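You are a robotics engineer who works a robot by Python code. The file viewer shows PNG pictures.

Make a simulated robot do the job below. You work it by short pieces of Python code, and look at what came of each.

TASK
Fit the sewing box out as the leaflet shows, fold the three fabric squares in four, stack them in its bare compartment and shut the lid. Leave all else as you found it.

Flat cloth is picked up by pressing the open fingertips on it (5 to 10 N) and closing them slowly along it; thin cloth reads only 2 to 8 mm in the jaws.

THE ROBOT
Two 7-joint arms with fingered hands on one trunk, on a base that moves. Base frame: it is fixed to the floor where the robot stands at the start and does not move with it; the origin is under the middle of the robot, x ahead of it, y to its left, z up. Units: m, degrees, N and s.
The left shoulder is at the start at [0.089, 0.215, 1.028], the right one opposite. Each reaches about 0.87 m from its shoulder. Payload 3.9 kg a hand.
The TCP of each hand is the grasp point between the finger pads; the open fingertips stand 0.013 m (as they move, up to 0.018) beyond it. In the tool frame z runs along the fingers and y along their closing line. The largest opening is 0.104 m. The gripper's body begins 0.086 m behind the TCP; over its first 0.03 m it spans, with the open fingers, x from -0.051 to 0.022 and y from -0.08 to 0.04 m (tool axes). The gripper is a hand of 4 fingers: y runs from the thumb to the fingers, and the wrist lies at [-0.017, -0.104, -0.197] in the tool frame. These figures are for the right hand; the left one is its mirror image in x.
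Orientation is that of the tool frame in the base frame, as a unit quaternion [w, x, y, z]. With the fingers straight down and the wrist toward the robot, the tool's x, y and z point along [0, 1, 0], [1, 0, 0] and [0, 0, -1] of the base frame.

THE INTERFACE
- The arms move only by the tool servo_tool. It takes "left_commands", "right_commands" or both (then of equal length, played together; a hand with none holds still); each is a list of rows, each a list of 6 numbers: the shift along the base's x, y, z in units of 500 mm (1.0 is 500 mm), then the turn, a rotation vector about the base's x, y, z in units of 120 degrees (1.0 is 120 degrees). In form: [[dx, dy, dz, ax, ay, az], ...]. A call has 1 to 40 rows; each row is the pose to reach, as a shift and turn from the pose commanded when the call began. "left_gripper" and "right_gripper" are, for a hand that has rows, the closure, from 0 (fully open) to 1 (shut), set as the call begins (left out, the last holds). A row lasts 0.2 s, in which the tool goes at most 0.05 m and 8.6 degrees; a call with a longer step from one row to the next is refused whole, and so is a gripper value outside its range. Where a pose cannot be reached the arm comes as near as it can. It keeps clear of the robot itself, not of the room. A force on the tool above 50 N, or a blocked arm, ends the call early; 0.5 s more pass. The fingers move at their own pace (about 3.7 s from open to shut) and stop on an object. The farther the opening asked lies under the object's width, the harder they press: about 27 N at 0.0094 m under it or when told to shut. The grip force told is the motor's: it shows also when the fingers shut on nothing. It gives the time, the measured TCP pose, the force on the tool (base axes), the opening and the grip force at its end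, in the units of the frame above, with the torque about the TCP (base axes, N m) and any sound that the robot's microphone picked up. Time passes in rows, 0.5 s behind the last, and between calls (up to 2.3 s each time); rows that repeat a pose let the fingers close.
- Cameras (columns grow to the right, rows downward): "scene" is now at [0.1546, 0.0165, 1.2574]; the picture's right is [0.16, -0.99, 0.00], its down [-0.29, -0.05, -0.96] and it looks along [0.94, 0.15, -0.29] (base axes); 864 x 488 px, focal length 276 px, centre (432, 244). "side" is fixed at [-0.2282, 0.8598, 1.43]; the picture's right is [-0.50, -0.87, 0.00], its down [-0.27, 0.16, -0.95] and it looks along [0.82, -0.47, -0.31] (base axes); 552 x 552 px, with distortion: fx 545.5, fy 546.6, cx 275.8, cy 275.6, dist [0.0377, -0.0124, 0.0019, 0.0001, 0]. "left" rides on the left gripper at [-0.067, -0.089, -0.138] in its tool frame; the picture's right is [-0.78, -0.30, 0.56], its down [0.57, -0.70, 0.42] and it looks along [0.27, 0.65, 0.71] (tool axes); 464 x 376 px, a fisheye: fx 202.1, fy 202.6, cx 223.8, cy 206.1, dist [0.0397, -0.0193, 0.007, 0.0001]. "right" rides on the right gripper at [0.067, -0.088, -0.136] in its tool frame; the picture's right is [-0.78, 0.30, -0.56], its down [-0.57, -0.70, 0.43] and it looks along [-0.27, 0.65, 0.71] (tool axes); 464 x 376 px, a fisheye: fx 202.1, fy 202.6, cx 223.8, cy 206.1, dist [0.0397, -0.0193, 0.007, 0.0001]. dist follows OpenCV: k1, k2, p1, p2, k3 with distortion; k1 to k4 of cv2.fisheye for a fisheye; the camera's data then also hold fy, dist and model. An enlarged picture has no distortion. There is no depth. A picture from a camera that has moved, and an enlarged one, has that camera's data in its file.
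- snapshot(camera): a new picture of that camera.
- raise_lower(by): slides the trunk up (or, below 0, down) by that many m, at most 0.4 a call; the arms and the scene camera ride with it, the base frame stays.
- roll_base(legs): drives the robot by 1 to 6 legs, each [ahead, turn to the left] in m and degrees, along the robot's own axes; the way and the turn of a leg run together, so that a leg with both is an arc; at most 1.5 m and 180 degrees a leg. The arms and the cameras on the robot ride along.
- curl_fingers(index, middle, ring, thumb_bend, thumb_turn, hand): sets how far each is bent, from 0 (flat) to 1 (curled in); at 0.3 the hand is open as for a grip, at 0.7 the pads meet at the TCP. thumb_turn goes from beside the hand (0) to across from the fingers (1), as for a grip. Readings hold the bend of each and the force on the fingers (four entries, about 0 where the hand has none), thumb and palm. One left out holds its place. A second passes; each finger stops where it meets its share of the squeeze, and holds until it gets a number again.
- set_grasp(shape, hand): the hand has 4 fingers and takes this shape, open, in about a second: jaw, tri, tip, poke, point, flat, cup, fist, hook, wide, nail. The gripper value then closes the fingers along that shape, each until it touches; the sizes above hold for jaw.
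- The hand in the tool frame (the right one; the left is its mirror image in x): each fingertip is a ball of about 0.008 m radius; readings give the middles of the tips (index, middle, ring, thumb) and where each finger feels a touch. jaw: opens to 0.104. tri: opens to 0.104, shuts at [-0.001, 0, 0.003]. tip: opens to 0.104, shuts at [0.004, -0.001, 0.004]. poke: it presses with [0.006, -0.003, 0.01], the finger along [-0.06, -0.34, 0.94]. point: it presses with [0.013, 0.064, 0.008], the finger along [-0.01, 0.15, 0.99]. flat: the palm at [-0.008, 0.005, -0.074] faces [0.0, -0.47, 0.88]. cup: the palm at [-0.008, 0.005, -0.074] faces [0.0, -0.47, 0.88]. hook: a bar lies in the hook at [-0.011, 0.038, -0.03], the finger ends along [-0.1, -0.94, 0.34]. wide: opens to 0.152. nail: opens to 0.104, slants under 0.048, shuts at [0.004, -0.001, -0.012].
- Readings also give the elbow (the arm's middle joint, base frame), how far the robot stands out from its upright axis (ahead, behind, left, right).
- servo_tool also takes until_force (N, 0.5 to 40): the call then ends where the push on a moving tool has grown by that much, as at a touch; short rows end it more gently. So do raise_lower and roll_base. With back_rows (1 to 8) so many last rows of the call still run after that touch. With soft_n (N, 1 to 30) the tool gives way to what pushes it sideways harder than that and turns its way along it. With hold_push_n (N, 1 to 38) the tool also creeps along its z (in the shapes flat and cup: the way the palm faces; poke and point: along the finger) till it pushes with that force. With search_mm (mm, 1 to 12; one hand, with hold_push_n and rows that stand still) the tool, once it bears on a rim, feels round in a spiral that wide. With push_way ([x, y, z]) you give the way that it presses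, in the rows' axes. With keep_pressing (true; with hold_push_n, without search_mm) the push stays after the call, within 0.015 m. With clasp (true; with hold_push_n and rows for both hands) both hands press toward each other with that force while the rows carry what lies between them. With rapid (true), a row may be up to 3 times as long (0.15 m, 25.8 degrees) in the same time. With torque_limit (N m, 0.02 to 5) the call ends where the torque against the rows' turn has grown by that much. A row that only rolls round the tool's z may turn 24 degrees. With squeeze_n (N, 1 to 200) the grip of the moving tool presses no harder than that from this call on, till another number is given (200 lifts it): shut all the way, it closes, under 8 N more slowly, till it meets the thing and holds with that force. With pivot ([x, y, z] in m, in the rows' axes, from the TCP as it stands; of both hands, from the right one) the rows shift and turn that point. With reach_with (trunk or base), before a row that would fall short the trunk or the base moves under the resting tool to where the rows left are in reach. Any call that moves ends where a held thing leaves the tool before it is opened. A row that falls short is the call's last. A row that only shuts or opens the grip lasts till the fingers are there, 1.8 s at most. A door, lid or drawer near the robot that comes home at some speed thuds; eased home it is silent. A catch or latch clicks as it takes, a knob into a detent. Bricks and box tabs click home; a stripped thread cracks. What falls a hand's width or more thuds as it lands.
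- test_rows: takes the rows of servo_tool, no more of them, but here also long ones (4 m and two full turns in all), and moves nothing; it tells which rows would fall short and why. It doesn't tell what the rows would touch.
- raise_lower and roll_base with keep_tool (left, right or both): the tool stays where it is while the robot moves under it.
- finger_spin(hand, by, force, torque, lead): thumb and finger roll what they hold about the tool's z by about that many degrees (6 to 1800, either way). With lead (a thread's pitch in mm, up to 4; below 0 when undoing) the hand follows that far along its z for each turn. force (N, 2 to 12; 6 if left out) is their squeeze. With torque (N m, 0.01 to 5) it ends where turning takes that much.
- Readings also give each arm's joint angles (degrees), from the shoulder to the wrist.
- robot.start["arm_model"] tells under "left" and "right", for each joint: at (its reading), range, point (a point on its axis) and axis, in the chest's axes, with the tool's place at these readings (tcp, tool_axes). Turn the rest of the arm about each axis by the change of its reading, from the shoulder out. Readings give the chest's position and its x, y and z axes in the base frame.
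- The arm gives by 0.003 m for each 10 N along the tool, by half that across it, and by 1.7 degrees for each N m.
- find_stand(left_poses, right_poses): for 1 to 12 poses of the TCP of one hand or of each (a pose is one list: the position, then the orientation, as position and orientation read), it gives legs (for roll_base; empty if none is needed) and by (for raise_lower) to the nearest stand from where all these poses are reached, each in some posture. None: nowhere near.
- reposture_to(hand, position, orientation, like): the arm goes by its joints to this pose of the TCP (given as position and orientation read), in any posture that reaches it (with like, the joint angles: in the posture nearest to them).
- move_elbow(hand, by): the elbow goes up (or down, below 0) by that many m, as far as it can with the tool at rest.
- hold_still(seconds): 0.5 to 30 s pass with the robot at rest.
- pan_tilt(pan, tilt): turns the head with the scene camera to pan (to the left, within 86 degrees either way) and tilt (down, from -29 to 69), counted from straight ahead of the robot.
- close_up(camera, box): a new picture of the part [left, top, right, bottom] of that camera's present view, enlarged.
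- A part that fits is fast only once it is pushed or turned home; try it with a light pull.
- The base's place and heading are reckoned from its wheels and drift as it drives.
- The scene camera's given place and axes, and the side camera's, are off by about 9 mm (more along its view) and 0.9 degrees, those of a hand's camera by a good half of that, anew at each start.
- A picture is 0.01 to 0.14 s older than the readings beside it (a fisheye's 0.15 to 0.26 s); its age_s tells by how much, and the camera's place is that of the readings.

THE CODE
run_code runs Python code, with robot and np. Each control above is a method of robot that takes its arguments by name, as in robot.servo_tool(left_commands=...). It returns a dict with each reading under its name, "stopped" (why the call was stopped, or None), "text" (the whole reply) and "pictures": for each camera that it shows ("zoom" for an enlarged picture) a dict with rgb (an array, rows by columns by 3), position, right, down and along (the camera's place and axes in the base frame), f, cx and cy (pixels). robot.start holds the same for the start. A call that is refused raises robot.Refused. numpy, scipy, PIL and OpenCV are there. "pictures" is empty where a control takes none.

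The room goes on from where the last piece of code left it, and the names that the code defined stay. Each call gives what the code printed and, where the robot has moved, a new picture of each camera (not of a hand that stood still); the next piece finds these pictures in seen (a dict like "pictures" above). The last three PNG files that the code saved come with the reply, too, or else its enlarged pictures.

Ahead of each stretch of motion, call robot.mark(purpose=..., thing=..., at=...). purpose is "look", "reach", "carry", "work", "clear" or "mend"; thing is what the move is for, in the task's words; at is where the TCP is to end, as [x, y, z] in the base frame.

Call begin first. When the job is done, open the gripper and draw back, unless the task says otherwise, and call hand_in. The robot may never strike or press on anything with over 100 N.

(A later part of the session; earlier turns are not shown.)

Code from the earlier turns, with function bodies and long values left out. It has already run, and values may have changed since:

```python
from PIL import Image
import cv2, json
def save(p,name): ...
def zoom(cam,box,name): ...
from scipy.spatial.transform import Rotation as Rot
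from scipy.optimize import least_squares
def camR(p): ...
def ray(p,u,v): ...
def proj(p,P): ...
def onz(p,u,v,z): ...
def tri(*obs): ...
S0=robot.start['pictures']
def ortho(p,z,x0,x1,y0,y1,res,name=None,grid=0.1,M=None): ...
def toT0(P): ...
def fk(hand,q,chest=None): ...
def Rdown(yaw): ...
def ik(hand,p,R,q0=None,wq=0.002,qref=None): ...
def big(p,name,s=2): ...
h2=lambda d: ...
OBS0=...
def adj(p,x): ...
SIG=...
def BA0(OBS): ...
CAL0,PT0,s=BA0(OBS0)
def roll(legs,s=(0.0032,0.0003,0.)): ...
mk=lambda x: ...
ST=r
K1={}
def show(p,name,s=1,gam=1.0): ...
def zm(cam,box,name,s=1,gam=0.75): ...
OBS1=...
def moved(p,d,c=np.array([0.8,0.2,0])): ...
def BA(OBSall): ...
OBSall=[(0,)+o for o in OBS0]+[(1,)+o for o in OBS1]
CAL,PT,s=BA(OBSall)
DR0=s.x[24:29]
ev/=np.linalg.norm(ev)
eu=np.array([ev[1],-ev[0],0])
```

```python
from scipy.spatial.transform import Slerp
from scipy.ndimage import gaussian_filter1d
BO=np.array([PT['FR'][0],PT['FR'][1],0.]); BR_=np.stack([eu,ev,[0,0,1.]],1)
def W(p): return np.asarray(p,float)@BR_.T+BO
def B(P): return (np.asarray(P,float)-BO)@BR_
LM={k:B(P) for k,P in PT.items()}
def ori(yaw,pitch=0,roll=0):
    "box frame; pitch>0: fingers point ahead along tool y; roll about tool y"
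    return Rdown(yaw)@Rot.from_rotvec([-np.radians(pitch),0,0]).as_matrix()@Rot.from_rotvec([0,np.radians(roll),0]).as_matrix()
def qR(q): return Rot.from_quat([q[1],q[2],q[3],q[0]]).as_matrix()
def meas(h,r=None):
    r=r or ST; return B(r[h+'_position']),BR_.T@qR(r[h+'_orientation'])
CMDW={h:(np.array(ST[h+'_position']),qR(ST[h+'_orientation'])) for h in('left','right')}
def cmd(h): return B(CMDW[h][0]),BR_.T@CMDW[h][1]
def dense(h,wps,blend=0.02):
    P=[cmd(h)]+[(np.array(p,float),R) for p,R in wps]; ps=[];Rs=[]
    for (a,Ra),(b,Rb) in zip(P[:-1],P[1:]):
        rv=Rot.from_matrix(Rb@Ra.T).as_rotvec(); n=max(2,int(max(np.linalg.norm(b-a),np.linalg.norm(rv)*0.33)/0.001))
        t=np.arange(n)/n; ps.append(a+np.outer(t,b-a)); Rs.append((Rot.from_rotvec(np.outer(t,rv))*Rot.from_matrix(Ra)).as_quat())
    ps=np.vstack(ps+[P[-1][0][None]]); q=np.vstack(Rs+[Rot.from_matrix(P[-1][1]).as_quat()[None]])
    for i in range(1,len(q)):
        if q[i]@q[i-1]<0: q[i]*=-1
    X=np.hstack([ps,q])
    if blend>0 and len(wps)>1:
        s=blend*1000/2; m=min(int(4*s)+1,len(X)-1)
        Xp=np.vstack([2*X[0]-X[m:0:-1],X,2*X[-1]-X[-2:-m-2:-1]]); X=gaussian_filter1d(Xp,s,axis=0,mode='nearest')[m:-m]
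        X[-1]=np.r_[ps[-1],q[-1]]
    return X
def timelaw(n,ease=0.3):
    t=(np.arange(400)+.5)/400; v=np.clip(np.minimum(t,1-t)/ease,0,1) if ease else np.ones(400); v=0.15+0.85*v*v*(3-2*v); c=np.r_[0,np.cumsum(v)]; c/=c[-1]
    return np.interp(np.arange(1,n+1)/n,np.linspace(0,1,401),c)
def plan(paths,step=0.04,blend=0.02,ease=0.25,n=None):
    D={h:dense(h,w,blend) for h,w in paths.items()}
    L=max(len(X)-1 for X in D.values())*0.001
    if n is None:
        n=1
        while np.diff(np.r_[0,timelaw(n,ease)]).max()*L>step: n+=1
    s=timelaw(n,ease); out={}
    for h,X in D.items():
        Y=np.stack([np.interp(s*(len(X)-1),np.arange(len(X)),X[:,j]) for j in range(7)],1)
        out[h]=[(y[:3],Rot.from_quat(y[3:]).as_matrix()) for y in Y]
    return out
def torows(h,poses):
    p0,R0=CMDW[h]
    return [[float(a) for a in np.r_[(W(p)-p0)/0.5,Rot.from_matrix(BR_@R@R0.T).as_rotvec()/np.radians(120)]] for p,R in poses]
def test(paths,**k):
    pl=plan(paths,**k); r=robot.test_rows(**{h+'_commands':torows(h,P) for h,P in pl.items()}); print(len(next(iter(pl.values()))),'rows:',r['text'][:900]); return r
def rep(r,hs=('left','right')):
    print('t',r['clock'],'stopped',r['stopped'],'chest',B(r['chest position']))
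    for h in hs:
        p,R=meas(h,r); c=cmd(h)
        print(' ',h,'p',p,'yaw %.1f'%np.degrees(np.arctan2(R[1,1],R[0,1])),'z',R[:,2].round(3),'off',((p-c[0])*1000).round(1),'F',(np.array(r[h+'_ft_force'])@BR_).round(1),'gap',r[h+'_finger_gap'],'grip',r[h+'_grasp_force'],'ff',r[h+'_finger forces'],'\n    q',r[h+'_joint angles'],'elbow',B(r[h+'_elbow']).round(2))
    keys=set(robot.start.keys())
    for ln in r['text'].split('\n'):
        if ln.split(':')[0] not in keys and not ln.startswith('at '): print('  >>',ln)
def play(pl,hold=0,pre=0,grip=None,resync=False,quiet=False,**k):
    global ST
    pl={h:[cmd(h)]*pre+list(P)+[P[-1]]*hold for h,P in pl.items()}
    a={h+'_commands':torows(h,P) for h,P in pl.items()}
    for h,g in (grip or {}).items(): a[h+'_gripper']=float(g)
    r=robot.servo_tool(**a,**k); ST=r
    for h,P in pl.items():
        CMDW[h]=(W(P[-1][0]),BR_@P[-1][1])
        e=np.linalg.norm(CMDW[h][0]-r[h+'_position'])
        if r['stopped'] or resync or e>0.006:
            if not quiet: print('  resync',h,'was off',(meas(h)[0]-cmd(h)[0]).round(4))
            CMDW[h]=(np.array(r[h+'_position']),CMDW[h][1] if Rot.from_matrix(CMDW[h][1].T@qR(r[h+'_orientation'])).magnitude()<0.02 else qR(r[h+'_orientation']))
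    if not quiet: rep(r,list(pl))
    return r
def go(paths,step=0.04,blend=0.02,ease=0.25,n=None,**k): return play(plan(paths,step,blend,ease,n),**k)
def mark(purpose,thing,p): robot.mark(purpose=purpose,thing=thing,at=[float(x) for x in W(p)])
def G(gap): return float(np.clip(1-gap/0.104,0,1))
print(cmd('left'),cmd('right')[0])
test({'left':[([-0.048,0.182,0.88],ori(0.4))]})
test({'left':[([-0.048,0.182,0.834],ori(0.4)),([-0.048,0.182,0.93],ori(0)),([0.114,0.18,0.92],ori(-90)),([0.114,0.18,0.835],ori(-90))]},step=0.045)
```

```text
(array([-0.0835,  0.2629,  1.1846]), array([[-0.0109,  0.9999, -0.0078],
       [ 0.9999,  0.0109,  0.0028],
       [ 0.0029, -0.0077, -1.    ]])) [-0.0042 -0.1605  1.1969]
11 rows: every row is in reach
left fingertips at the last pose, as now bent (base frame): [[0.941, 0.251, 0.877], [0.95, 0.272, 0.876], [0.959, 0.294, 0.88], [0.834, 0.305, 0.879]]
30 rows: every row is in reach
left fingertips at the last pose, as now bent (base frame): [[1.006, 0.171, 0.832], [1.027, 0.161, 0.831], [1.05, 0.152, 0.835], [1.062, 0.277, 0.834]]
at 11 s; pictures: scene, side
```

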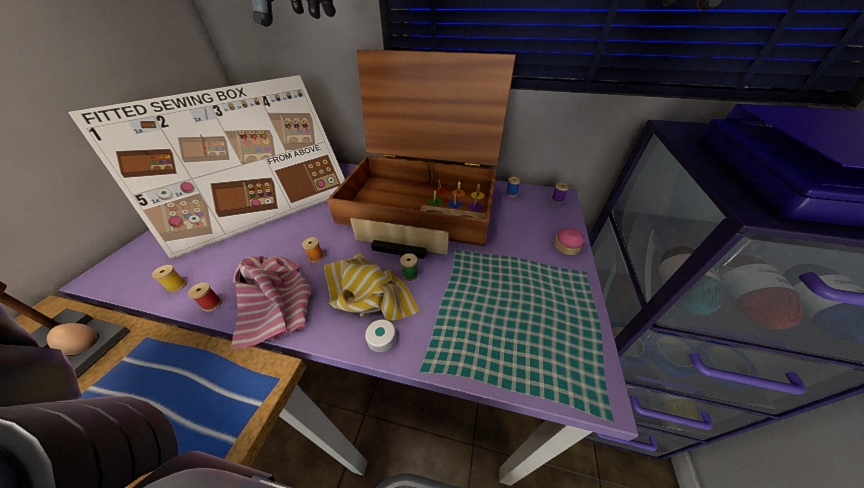

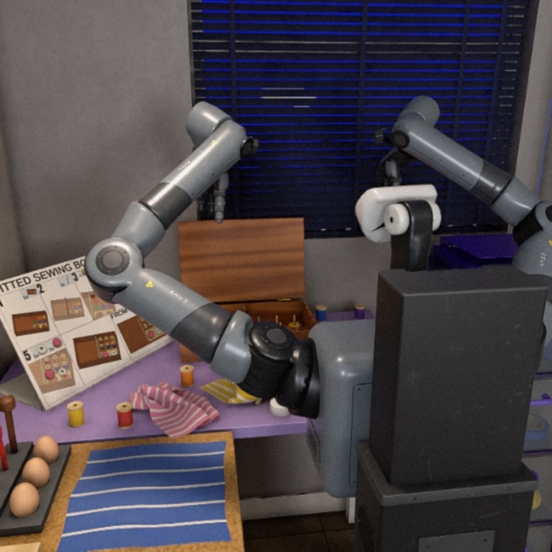

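```python
mark('reach','divider',[-0.048,0.182,0.875])
r=go({'left':[([-0.048,0.182,0.875],ori(0.4))]},step=0.032,grip={'left':G(0.026)})
print(r['left_fingertips'],r['left_bend'])
```

```text
t 13.6 stopped None chest [-0.5896 -0.01    1.0023]
  left p [-0.0483  0.1816  0.8752] yaw 0.8 z [-0.001  0.003 -1.   ] off [-0.3 -0.4  0.2] F [0. 0. 0.] gap 0.0257 grip 0.1 ff [0.0, 0.0, 0.0, 0.0, 0.0, 0.0] 
    q [80.4, 87.1, -74.9, 133.9, 63.7, -67.4, 73.5] elbow [-0.38  0.46  1.08]
  >> left joints allow a turn about the tool's z of: [220.0, -110.0]
[[-0.0091, 0.0197, 0.0031], [0.0112, 0.0207, 0.0029], [0.0312, 0.0214, 0.0004], [0.0001, -0.0222, 0.0036]] [0.6, 0.6, 0.6, 0.6, 1.0]
at 14 s; pictures: scene, left, side
```

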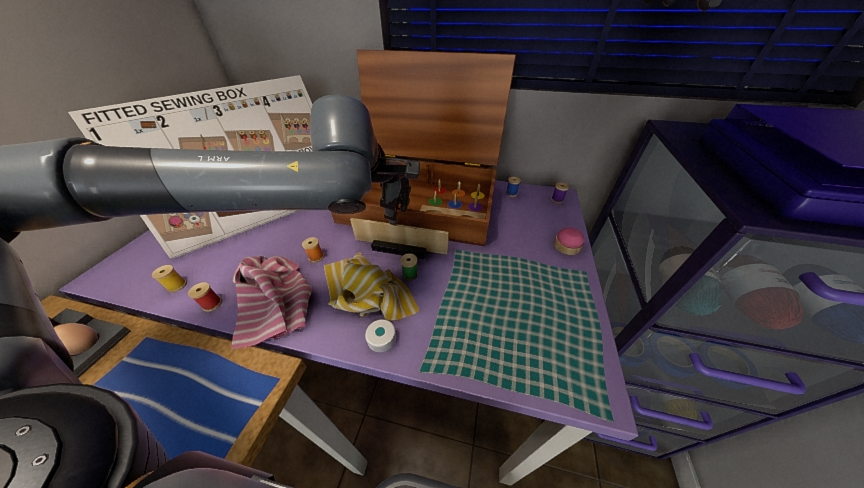

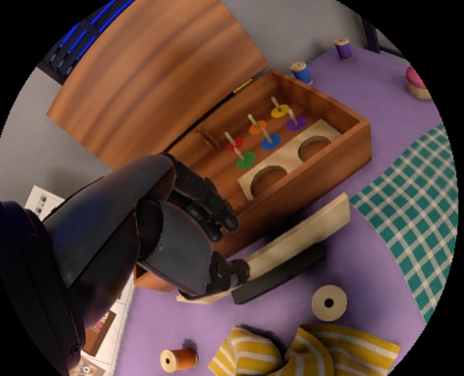

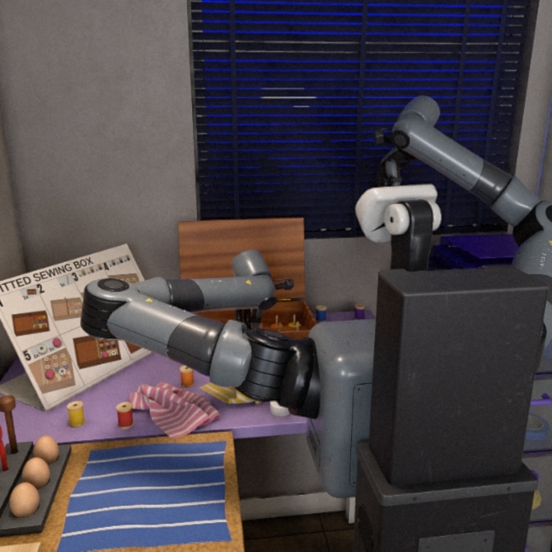

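```python
def cal(p,c=None):
    "camera in the box frame, with its mount corrected"
    q=adj(p,CAL[c or p['cam']]); q['position']=B(q['position'])
    for k in('right','down','along'): q[k]=q[k]@BR_
    return q
def tips(h,r=None):
    r=r or ST; p,R=meas(h,r); return p+np.array(r[h+'_fingertips'])@R.T
def overlay(q,name,pts=None,balls=None,lines=None,s=1,gam=0.7):
    im=(255*(q['rgb']/255.)**gam).astype(np.uint8)
    if s!=1: im=cv2.resize(im,None,fx=s,fy=s,interpolation=cv2.INTER_CUBIC)
    im=np.ascontiguousarray(im); T=lambda P:((proj(q,P)+.5)*s-.5)
    I=lambda a:tuple(int(x) for x in np.clip(np.round(np.array(a)*8),-1e6,1e6))
    for k,P in (pts or {}).items():
        if (np.array(P)-q['position'])@q['along']<0.01: continue
        cv2.circle(im,I(T(P)),16,(0,255,255),1,cv2.LINE_AA,3)
    for P in (balls if balls is not None else []):
        d=P-q['position']; d/=np.linalg.norm(d); a=np.cross(d,[0,0,1.]); a/=np.linalg.norm(a); b=np.cross(d,a); t=np.linspace(0,6.283,40)
        cv2.polylines(im,[np.array([I(x) for x in T(P+0.008*(np.outer(np.cos(t),a)+np.outer(np.sin(t),b)))])],True,(0,255,0),1,cv2.LINE_AA,3)
    for L in (lines or []): cv2.polylines(im,[np.array([I(x) for x in T(np.array(L))])],False,(255,0,255),1,cv2.LINE_AA,3)
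    Image.fromarray(im).save(name)
def look(cam,P,half,name='t.png',s=None):
    "enlarge round a point of the box frame; half in px of the plain picture"
    base=robot.snapshot(camera=cam)['pictures'][cam]; u,v=proj(cal(base,cam),np.array(P,float)); H,Wd=base['rgb'].shape[:2]
    hu,hv=(half*864/488,half) if cam=='scene' else (half,half)
    p=robot.close_up(camera=cam,box=[float(max(0,u-hu)),float(max(0,v-hv)),float(min(Wd,u+hu)),float(min(H,v+hv))])['pictures']['zoom']; p['cam']=cam; return p
A1=look('scene',[0.0,0.15,0.85],45); overlay(cal(A1),'z1.png',LM,tips('left'))
A2=look('left',[0.0,0.13,0.83],100); overlay(cal(A2),'z2.png',LM,tips('left'),s=2)
A3=look('right',[-0.04,0.18,0.87],40); overlay(cal(A3),'z3.png',LM,tips('left'),s=2)
```

```text
at 14 s; pictures: z1.png, z2.png, z3.png
```

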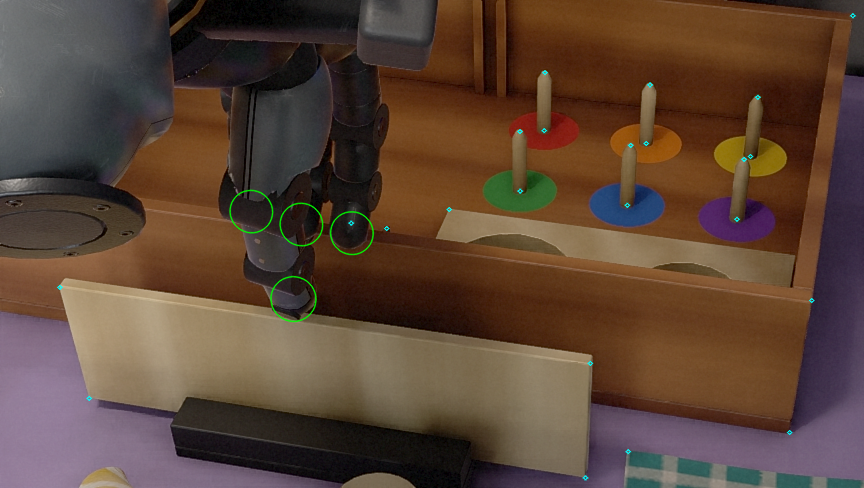

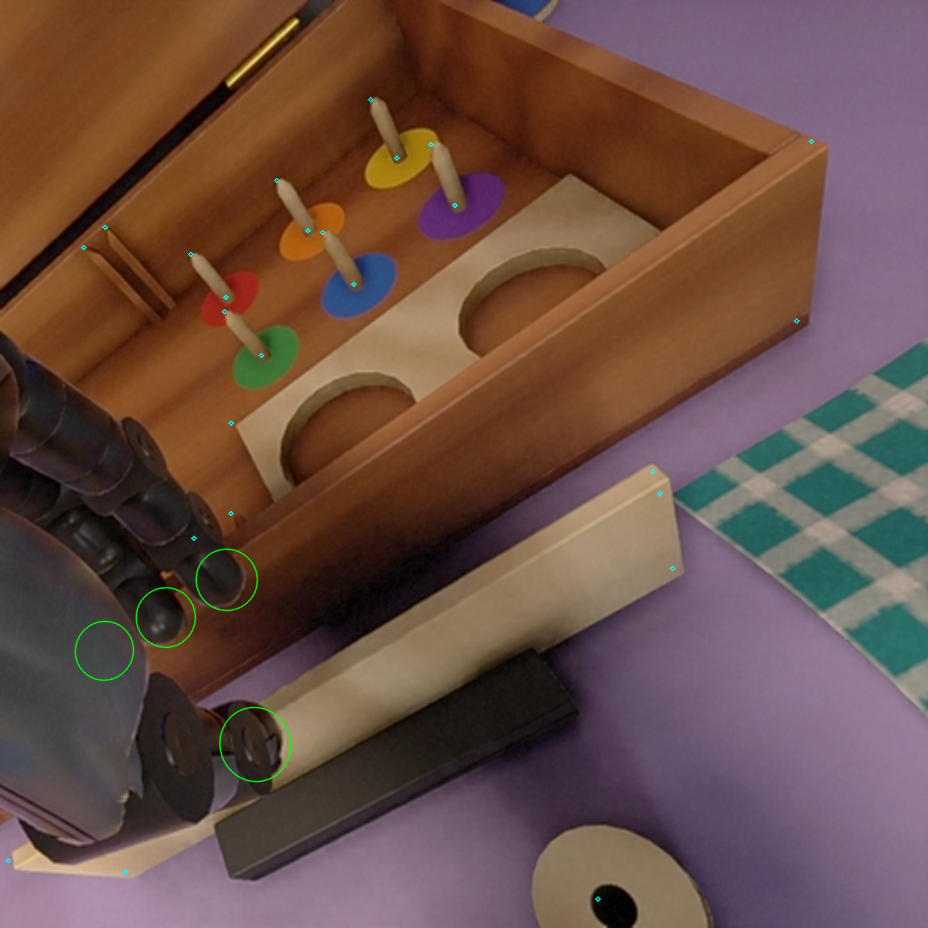

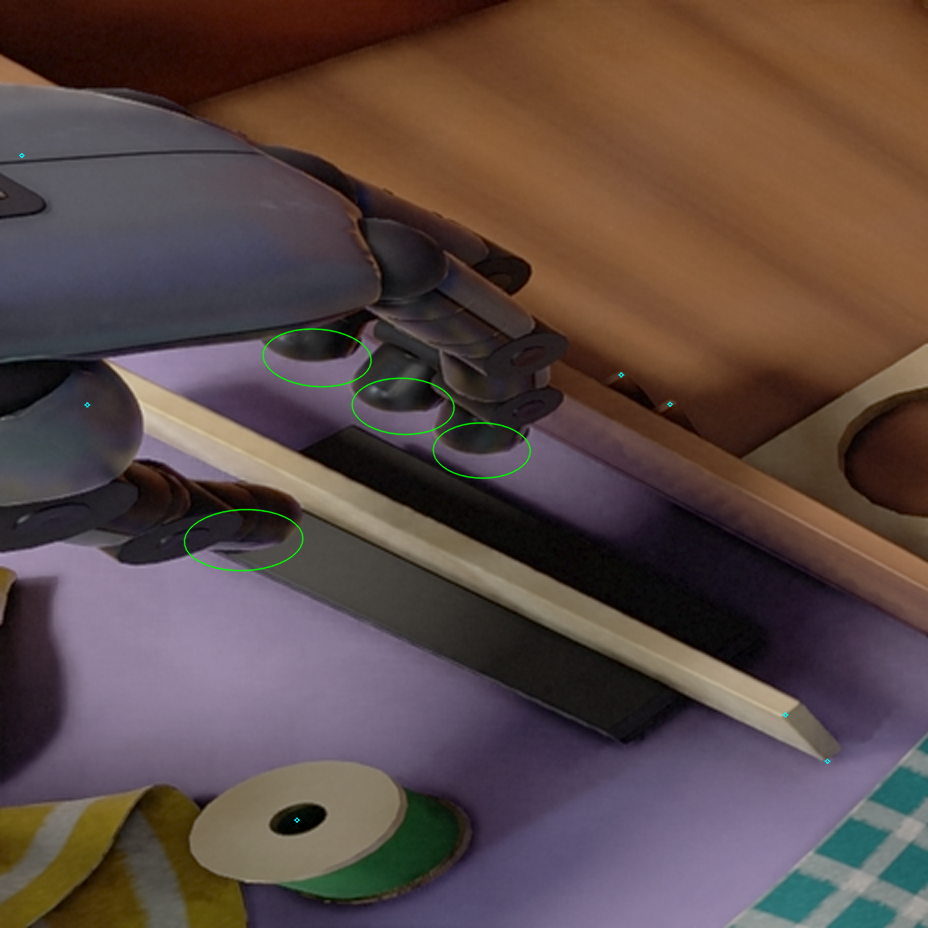

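```python
def pnp(q,obs,sig=(0.006,1.0),lm=None):
    lm=lm or LM; ks=list(obs); P=np.array([lm[k] for k in ks]); uv=np.array([obs[k] for k in ks],float)
    f=lambda x:np.r_[(proj(adj(q,x),P)-uv).ravel(),x[:3]/sig[0],x[3:]/np.radians(sig[1])]
    s=least_squares(f,np.zeros(6),x_scale=0.01,loss='soft_l1',f_scale=1.5); q2=adj(q,s.x)
    print('pnp shift',((q2['position']-q['position'])*1000).round(1),'turn',np.degrees(camR(q).T@s.x[3:]).round(2),'rms %.2f'%np.sqrt(np.mean(s.fun[:-6]**2)),'max %.1f'%np.abs(s.fun[:-6]).max(),ks[int(np.abs(s.fun[:-6]).argmax())//2])
    return q2
qL=pnp(cal(A2),h2(dict(pY=(377,101),pO=(283,183),pR=(196,256),pP=(440,146),pB=(330,235),pG=(232,315),dY=(401,158),dO=(312,231),dR=(230,298),dP=(461,206),dB=(359,285),dG=(266,357),FR=(829,147),FRb=(808,323),plBL=(237,425),dTR=(667,476),dBR=(684,572),green=(614,906),cBL=(673,494),dTL=(15,866),dBL=(136,877))))
T=tips('left')
for i,o in [(0,[(cal(A1),350,232),(cal(A3),241,214),(qL,108,288)]),(1,[(cal(A3),199,192),(qL,78,309)]),(3,[(cal(A1),291,300),(cal(A3),122,257),(qL,124,370)])]:
    P,e=tri(*o); print(i,(P-T[i])*1000,e*1000)
```

```text
pnp shift [2.6 2.  2. ] turn [ 0.01  0.09 -0.05] rms 0.63 max 1.6 cBL
0 [ 5.4642  4.4352 -1.6845] [2.7863 1.5751 1.7562]
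1 [3.7888 4.8314 1.5449] [0.0033 0.0033]
3 [ 5.244   5.1632 -3.55  ] [2.6038 2.1672 0.7933]
at 14 s; pictures: none, as the robot has not moved
```

```python
OFF={'left':np.array([0.004,0.0035,0.0]),'right':np.zeros(3)}
pg=np.array([-0.0475,0.1835,0.833])-OFF['left']
mark('reach','divider',pg)
r=go({'left':[(pg,ori(0.2))]},step=0.015)
r=play({'left':[cmd('left')]*3},grip={'left':1.0},squeeze_n=16)
print(r['left_fingertips'])
```

```text
t 14.8 stopped None chest [-0.5902 -0.01    1.0024]
  left p [-0.0524  0.1796  0.8338] yaw 0.2 z [ 0.001  0.002 -1.   ] off [-0.9 -0.4  0.8] F [-0.8  0.   1.2] gap 0.0255 grip 0.0 ff [0.1, 1.4, 0.1, 0.1, 0.1, 0.0] 
    q [75.2, 85.9, -77.4, 134.9, 55.6, -64.5, 76.7] elbow [-0.38  0.47  1.07]
  >> left_touch: [-, [0.0113, 0.0483, -0.0144], -, -]
  >> left joints allow a turn about the tool's z of: [230.0, -100.0]
t 16.7 stopped None chest [-0.5896 -0.01    1.0023]
  left p [-0.0519  0.1795  0.8331] yaw 0.2 z [-0.001  0.003 -1.   ] off [-0.4 -0.5  0.1] F [ 0.3 -0.2  0. ] gap 0.0024 grip 16.2 ff [9.3, 2.9, 1.7, 0.1, 13.7, 0.0] 
    q [75.2, 85.8, -77.4, 134.7, 55.7, -64.5, 76.7] elbow [-0.38  0.47  1.07]
  >> left_mean force: [0.0, -0.16, 0.35]
  >> left_touch: [[-0.0075, 0.0013, 0.0039], [0.01, -0.0008, 0.0032], [0.0289, -0.0012, 0.0001], [-0.0002, -0.0049, 0.0015]]
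  >> right_mean force: [0.02, 0.17, -0.12]
  >> left joints allow a turn about the tool's z of: [230.0, -100.0]
[[-0.0071, 0.006, 0.0037], [0.0108, 0.0059, 0.0031], [0.0301, 0.0053, 0.0012], [-0.0001, -0.0109, 0.0019]]
at 17 s; pictures: scene, left, side
```

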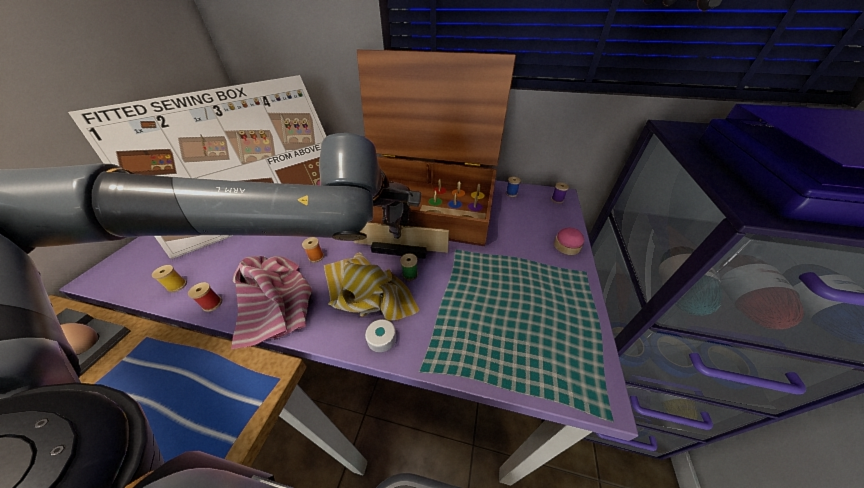

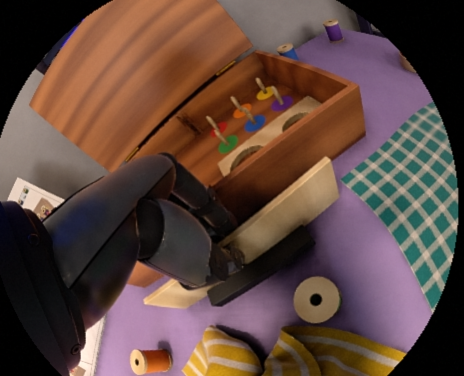

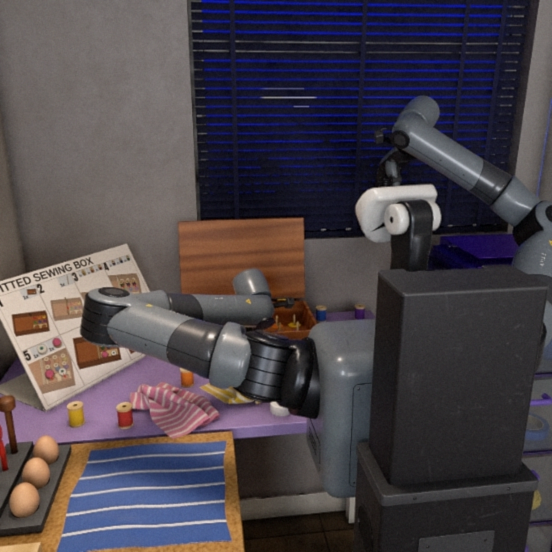

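```python
p0=cmd('left')[0]; ph=np.array([0.115,0.178,0.904])-OFF['left']
mark('carry','divider',ph)
r=go({'left':[(p0+[-0.003,0,0.05],ori(0.2)),(p0+[0,0,0.095],ori(-3)),(ph+[-0.02,0,0.024],ori(-82)),(ph,ori(-90))]},step=0.035,blend=0.02)
```

```text
t 21.5 stopped None chest [-0.5894 -0.0102  1.0022]
  left p [0.1114 0.1736 0.904 ] yaw -89.9 z [ 0.004 -0.001 -1.   ] off [ 0.4 -0.9  0. ] F [ 0.  -0.1 -0.5] gap 0.0022 grip 16.2 ff [9.0, 2.8, 1.7, 0.0, 13.6, 0.0] 
    q [90.0, 37.1, -57.4, 33.6, 115.4, -93.0, -71.4] elbow [-0.22  0.28  1.06]
  >> left_touch: [[-0.0086, 0.0011, 0.0041], [0.0108, -0.0001, 0.0036], [0.0283, -0.0013, -0.0006], [0.0006, -0.005, 0.002]]
  >> left joints allow a turn about the tool's z of: [0.0, -190.0]
at 22 s; pictures: scene, left, side
```

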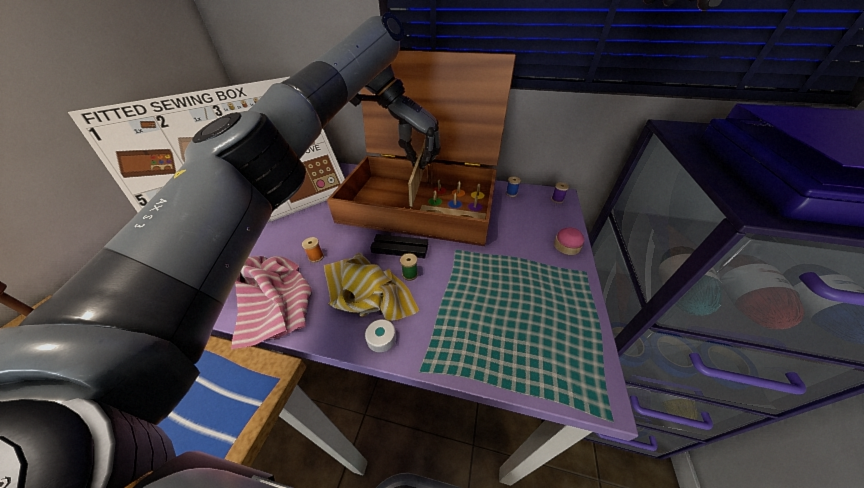

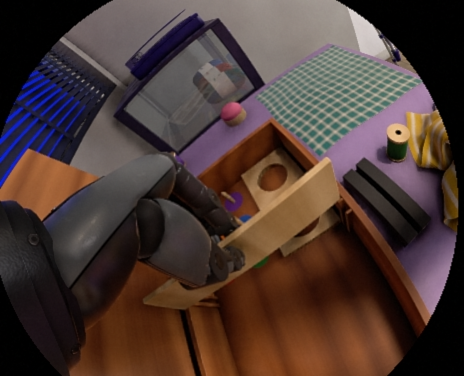

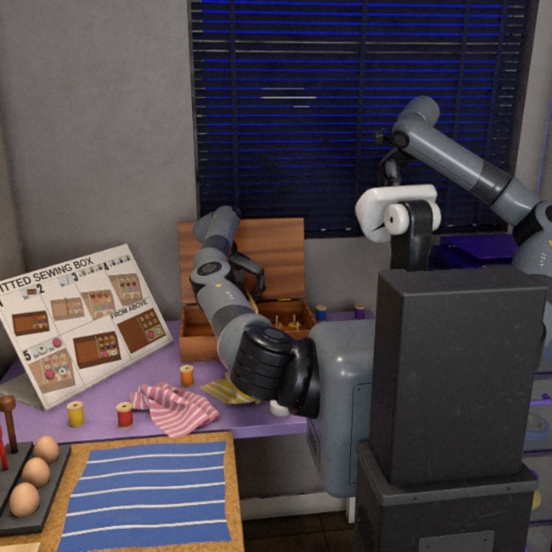

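```python
A1=look('scene',[0.1,0.18,0.87],41); overlay(cal(A1),'z1.png',LM,s=1.5)
A2=look('right',[0.11,0.18,0.87],55); overlay(cal(A2),'z2.png',LM,s=2)
A3=look('left',[0.01,0.18,0.87],45); overlay(cal(A3),'z3.png',LM,s=2)
```

```text
at 22 s; pictures: z1.png, z2.png, z3.png
```

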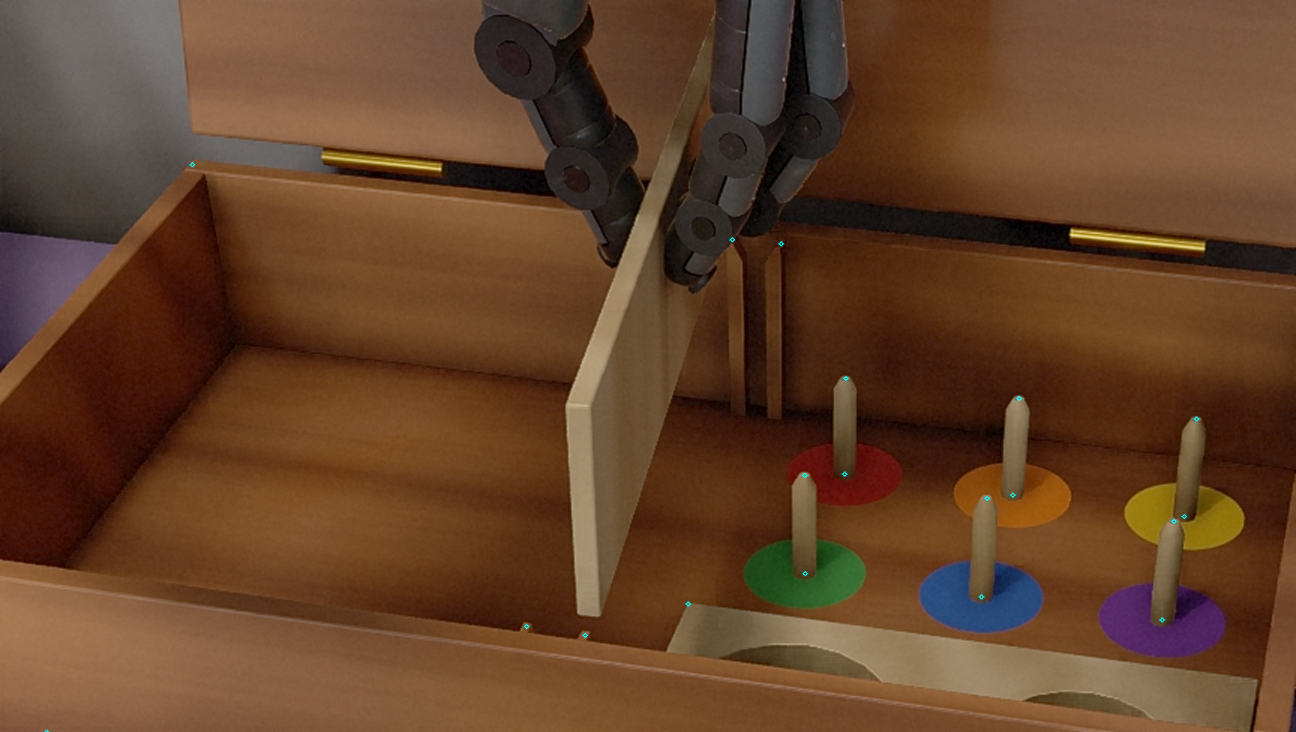

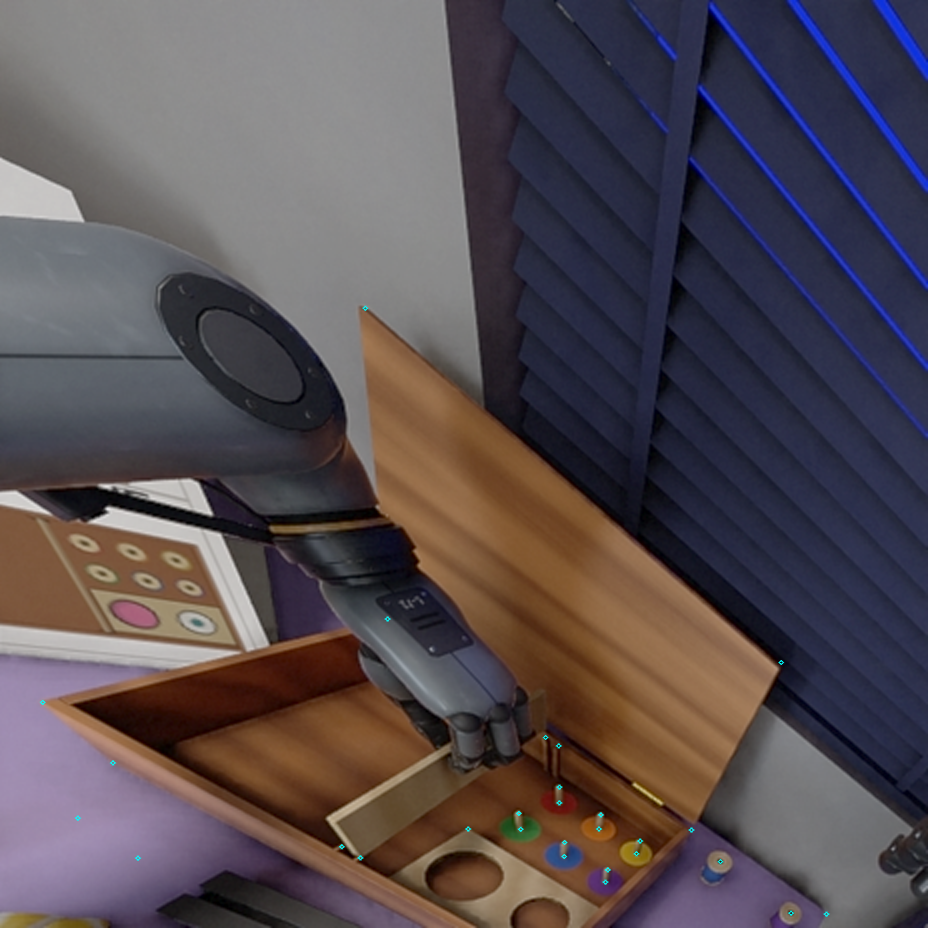

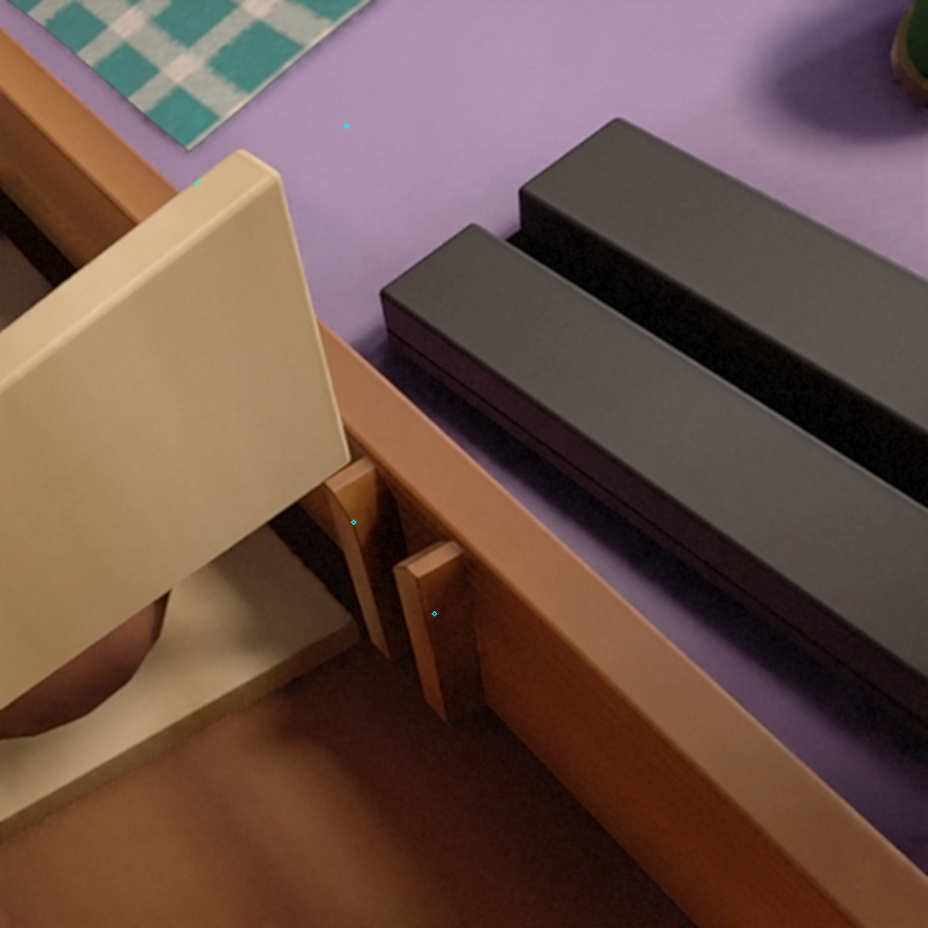

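```python
A4=zm('left',[135,250,235,350],'z1.png',2,0.6)
A5=zm('left',[215,85,355,225],'z2.png',2,0.6)
A6=look('right',[0.1,0.18,0.87],32); overlay(cal(A6),'z3.png',LM,s=2,gam=0.6)
```

```text
at 22 s; pictures: z1.png, z2.png, z3.png
```

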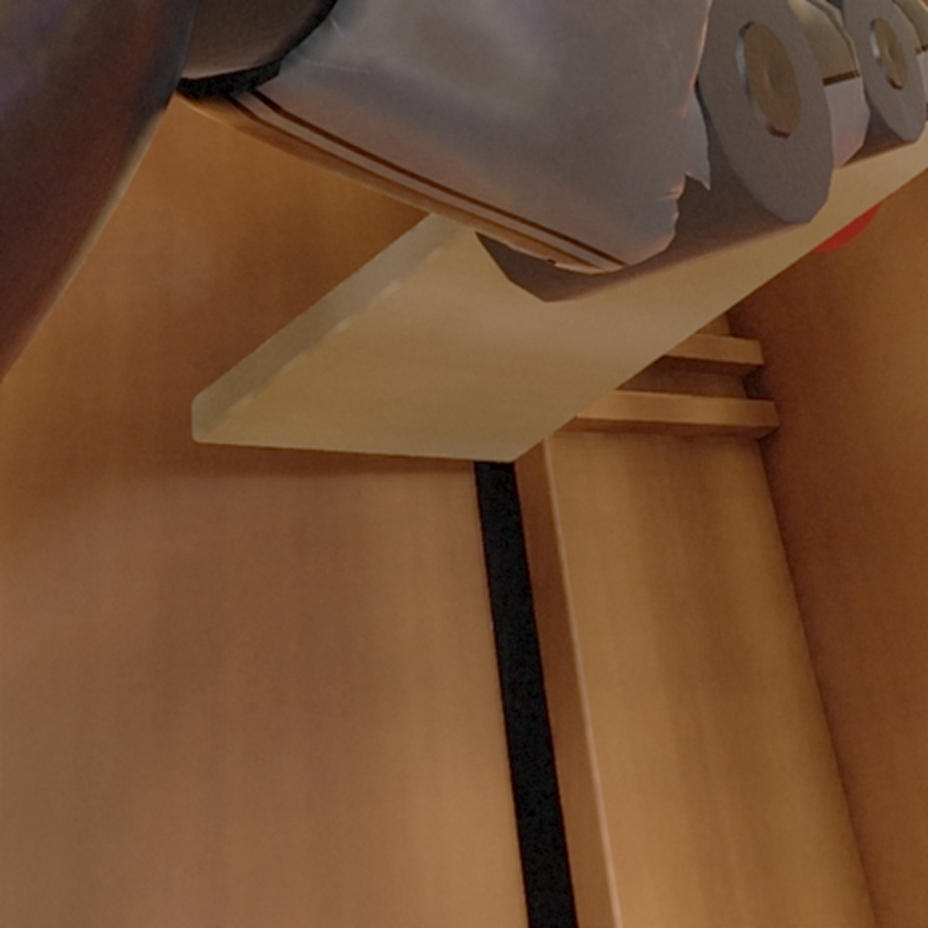

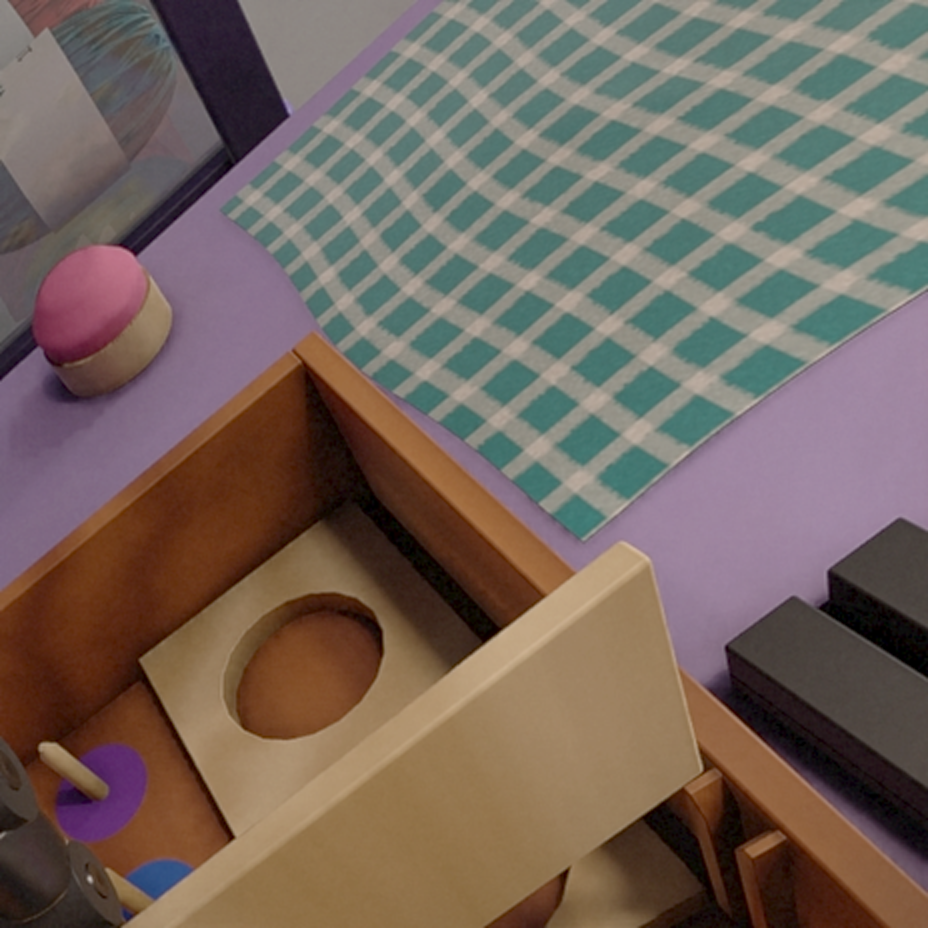

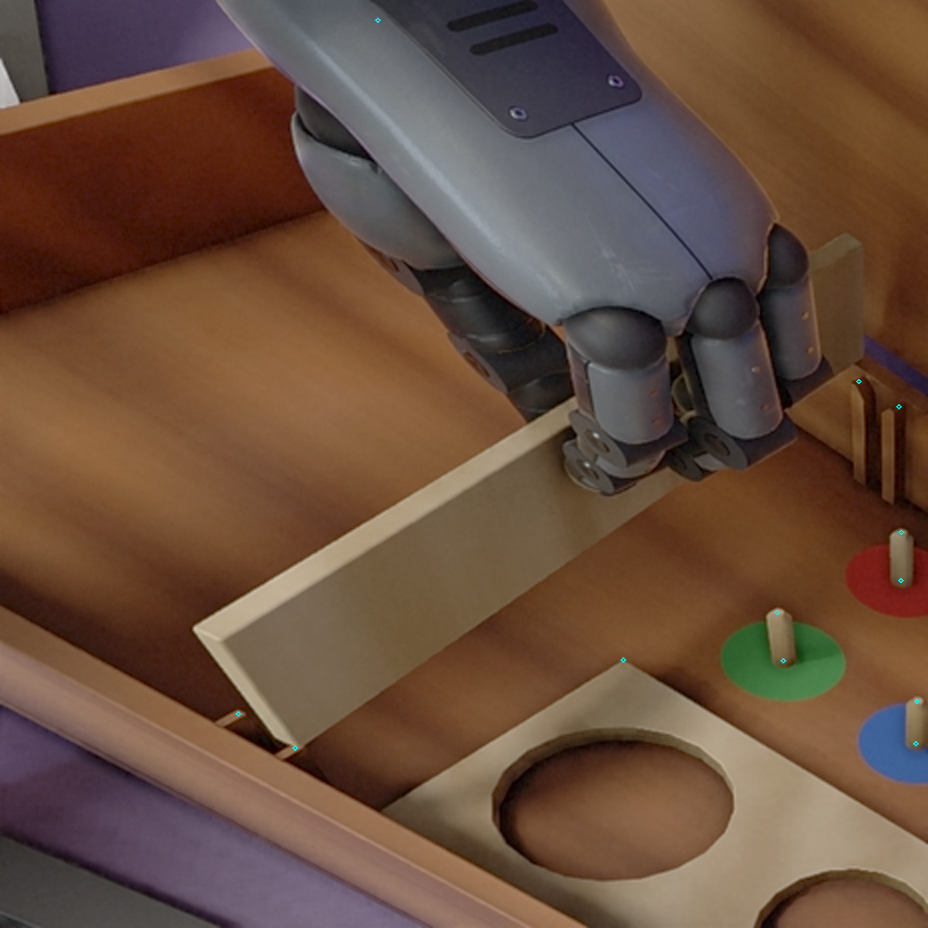

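```python
sc=lambda s,u,v:((u+.5)/s-.5,(v+.5)/s-.5)
DL,DH,DT=0.2122,0.0595,0.006
def corner(c): return np.array([{'f':-1,'b':1}[c[0]]*DL/2,{'l':1,'r':-1}[c[2]]*DT/2,{'t':1,'b':-1}[c[1]]*DH/2])
def fitdiv(obs,leftobs=None,leftlm=None):
    def f(x):
        R=Rot.from_rotvec(x[3:6]).as_matrix(); r=[]
        for q,s,d in obs:
            for c,uv in d.items(): r.append(proj(q,x[:3]+R@corner(c))-sc(s,*uv))
        for q,s,d in (leftobs or []):
            q=adj(q,x[6:])
            for c,uv in d.items(): r.append((proj(q,LM[c] if c in LM else x[:3]+R@corner(c))-sc(s,*uv))/2)
        r.append(x[6:9]/0.006); r.append(x[9:]/0.015)
        return np.concatenate(r)
    s=least_squares(f,np.r_[0.114,0.18,0.88,np.zeros(9)],x_scale=0.01,loss='soft_l1'); R=Rot.from_rotvec(s.x[3:6]).as_matrix()
    print('centre',s.x[:3],'turn',np.degrees(s.x[3:6]),'res',s.fun.round(1),'cam',s.x[6:9]*1000,np.degrees(s.x[9:]))
    print(' front bottom',s.x[:3]+R@[-DL/2,0,-DH/2],'back bottom',s.x[:3]+R@[DL/2,0,-DH/2]); return s.x[:3],R
o1=[(cal(A1),1.5,dict(ftl=(567,405),ftr=(591,405),fbl=(578,614),fbr=(600,616))),(cal(A6),2,dict(ftl=(193,629),ftr=(217,640),fbr=(298,749),btl=(846,233),btr=(862,243),bbr=(864,360)))]
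fitdiv(o1)
dc,dR=fitdiv(o1,[(cal(A3),2,dict(ftr=(240,149),ftl=(279,175),fbl=(351,460),rfR=(331,484),rfL=(401,568),cBL=(187,150))),(cal(A4),2,dict(btl=(193,440),btr=(191,402),bbl=(514,461))),(cal(A5),2,dict(FR=(313,333),pP=(45,748),dP=(101,792)))])
# inner edges of the walls on the rim
for q,s,pts in [(cal(A1),1.5,[(200,580),(700,650),(400,190),(1000,252)]),(cal(A6),2,[(100,659),(500,877)])]:
    print([onz(q,*sc(s,*p),0.848).round(4) for p in pts])
print(meas('left'))
```

```text
centre [0.1145 0.1796 0.8856] turn [ 1.5167 -1.1049  5.3566] res [-1.1 -1.2  0.1  0.3 -0.7 -0.1  0.7  0.1 -1.2 -0.3  1.8  1.3  0.4  0.4 -0.5  0.1  0.6  1.  -0.1 -1.1  0.   0.   0.   0.   0.   0. ] cam [0. 0. 0.] [0. 0. 0.]
 front bottom [0.0094 0.1705 0.8537] back bottom [0.2207 0.1903 0.858 ]
centre [0.1149 0.18   0.8852] turn [ 1.4851 -1.1258  5.379 ] res [-1.7 -0.8 -0.5  0.7 -1.1  0.1  0.2  0.3 -0.7 -0.7  2.3  0.9  0.9 -0.1 -0.6 -0.2  0.4  0.7 -0.2 -1.3 -1.2 -0.8  0.2 -0.1 -0.6 -0.1  1.1  0.6  3.4  2.2 -0.2
  0.1  0.5  0.5  0.5 -1.2 -0.6 -0.1 -1.   0.3 -0.8 -0.4 -0.6 -0.   0.3  0.3  0.  -1.1  0.3  0.1] cam [1.5237 1.5982 0.2322] [-0.9063  0.2246  0.0936]
 front bottom [0.0098 0.1708 0.8533] back bottom [0.2211 0.1907 0.8577]
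[array([0.0098, 0.274 , 0.848 ]), array([0.0089, 0.1424, 0.848 ]), array([0.2246, 0.2977, 0.848 ]), array([0.2248, 0.1051, 0.848 ])]
[array([0.0071, 0.2159, 0.848 ]), array([0.0071, 0.1127, 0.848 ])]
(array([0.1114, 0.1736, 0.904 ]), array([[ 1.    ,  0.0012,  0.0043],
       [ 0.0012, -1.    , -0.0012],
       [ 0.0043,  0.0012, -1.    ]]))
at 22 s; pictures: none, as the robot has not moved
```

```python
def retarget(h,c,R,c_goal,R_goal=np.eye(3)):
    "hand command that takes a held thing from pose (c,R) to the goal"
    p,Rh=cmd(h); D=R_goal@R.T; return np.array(c_goal)+D@(p-c),D@Rh
tg=retarget('left',dc,dR,[0.1148,0.1801,0.8805]); print(tg)
rt=test({'left':[tg]})
if 'every row' in rt['text']:
    mark('carry','divider',tg[0]); r=go({'left':[tg]},n=3)
    A1=look('scene',[0.1,0.18,0.87],41); overlay(cal(A1),'z1.png',LM,s=1.5)
    A6=look('right',[0.1,0.18,0.87],32); overlay(cal(A6),'z2.png',LM,s=2,gam=0.6)
    A3=look('left',[0.01,0.18,0.87],45); overlay(cal(A3),'z3.png',LM,s=2)
```

```text
(array([0.1108, 0.1755, 0.8995]), array([[ 0.9954, -0.0935, -0.0208],
       [-0.094 , -0.9953, -0.025 ],
       [-0.0184,  0.0268, -0.9995]]))
1 rows: left hand would fall short: row 1 (row 1: the arm is stretched; short by 0.003 m and 3.0 degrees; no clear posture reaches the last pose from here; it does with the base 0.1 m ahead and 0.0 to the left; it does with the tool turned by [9.0, -29.0, 0.0] degrees about the base axes; with reach_with the robot looks for a place from which the rows are in reach)
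left fingertips at the last pose, as now bent (base frame): [[1.026, 0.216, 0.896], [1.042, 0.208, 0.897], [1.059, 0.2, 0.898], [1.04, 0.228, 0.898]]
at 22 s; pictures: scene, side
```

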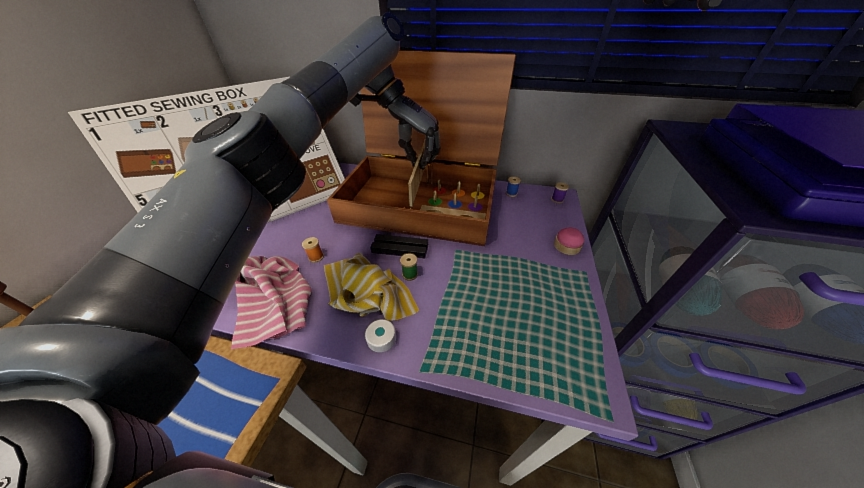

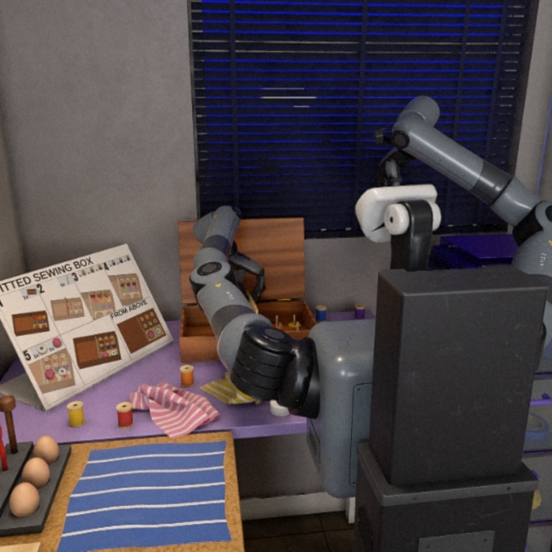

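```python
A=zm('scene',[330,380,640,488],'z1.png',1,0.6)
q=cal(seen['scene'],'scene')
for uv in [(499,478),(509,485),(523,478),(358,474),(366,466)]: print(uv,onz(q,*uv,0.0))
for z in (0.15,0.2,0.25): print(z,onz(q,410,474,z),onz(q,381,487,z))
print(tri((cal(moved(adj(S0['left'],np.zeros(6)),DR0),'left'),394,341),(cal(K1['lDiv'],'left'),*sc(2,806,812))))
q0=cal(moved(S0['left'],DR0),'left')
for uv in [(366,268),(374,271),(377,340),(390,316),(400,311),(440,295)]: print(uv,onz(q0,*uv,0.0),onz(q0,*uv,0.2))
print(B([0,0,0]))
```

```text
(499, 478) [-0.2812 -0.1684  0.    ]
(509, 485) [-0.2916 -0.2016  0.    ]
(523, 478) [-0.2626 -0.2465  0.    ]
(358, 474) [-0.3813  0.2968  0.    ]
(366, 466) [-0.3551  0.2789  0.    ]
0.15 [-0.3553  0.1104  0.15  ] [-0.4027  0.1836  0.15  ]
0.2 [-0.3603  0.1055  0.2   ] [-0.4054  0.1753  0.2   ]
0.25 [-0.3653  0.1006  0.25  ] [-0.4081  0.1669  0.25  ]
(array([-0.1713,  0.1463,  1.9027]), array([0.1862, 0.1862]))
(366, 268) [-0.2752 -0.1714  0.    ] [-0.3024 -0.1547  0.2   ]
(374, 271) [-0.3044 -0.217   0.    ] [-0.3271 -0.1934  0.2   ]
(377, 340) [-0.7095 -0.1884  0.    ] [-0.671  -0.1691  0.2   ]
(390, 316) [-0.5856 -0.2755  0.    ] [-0.5658 -0.2431  0.2   ]
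(400, 311) [-0.5711 -0.3389  0.    ] [-0.5536 -0.2968  0.2   ]
(440, 295) [-0.5495 -0.604   0.    ] [-0.5352 -0.5219  0.2   ]
[-0.7675 -0.414   0.    ]
at 22 s; pictures: z1.png
```

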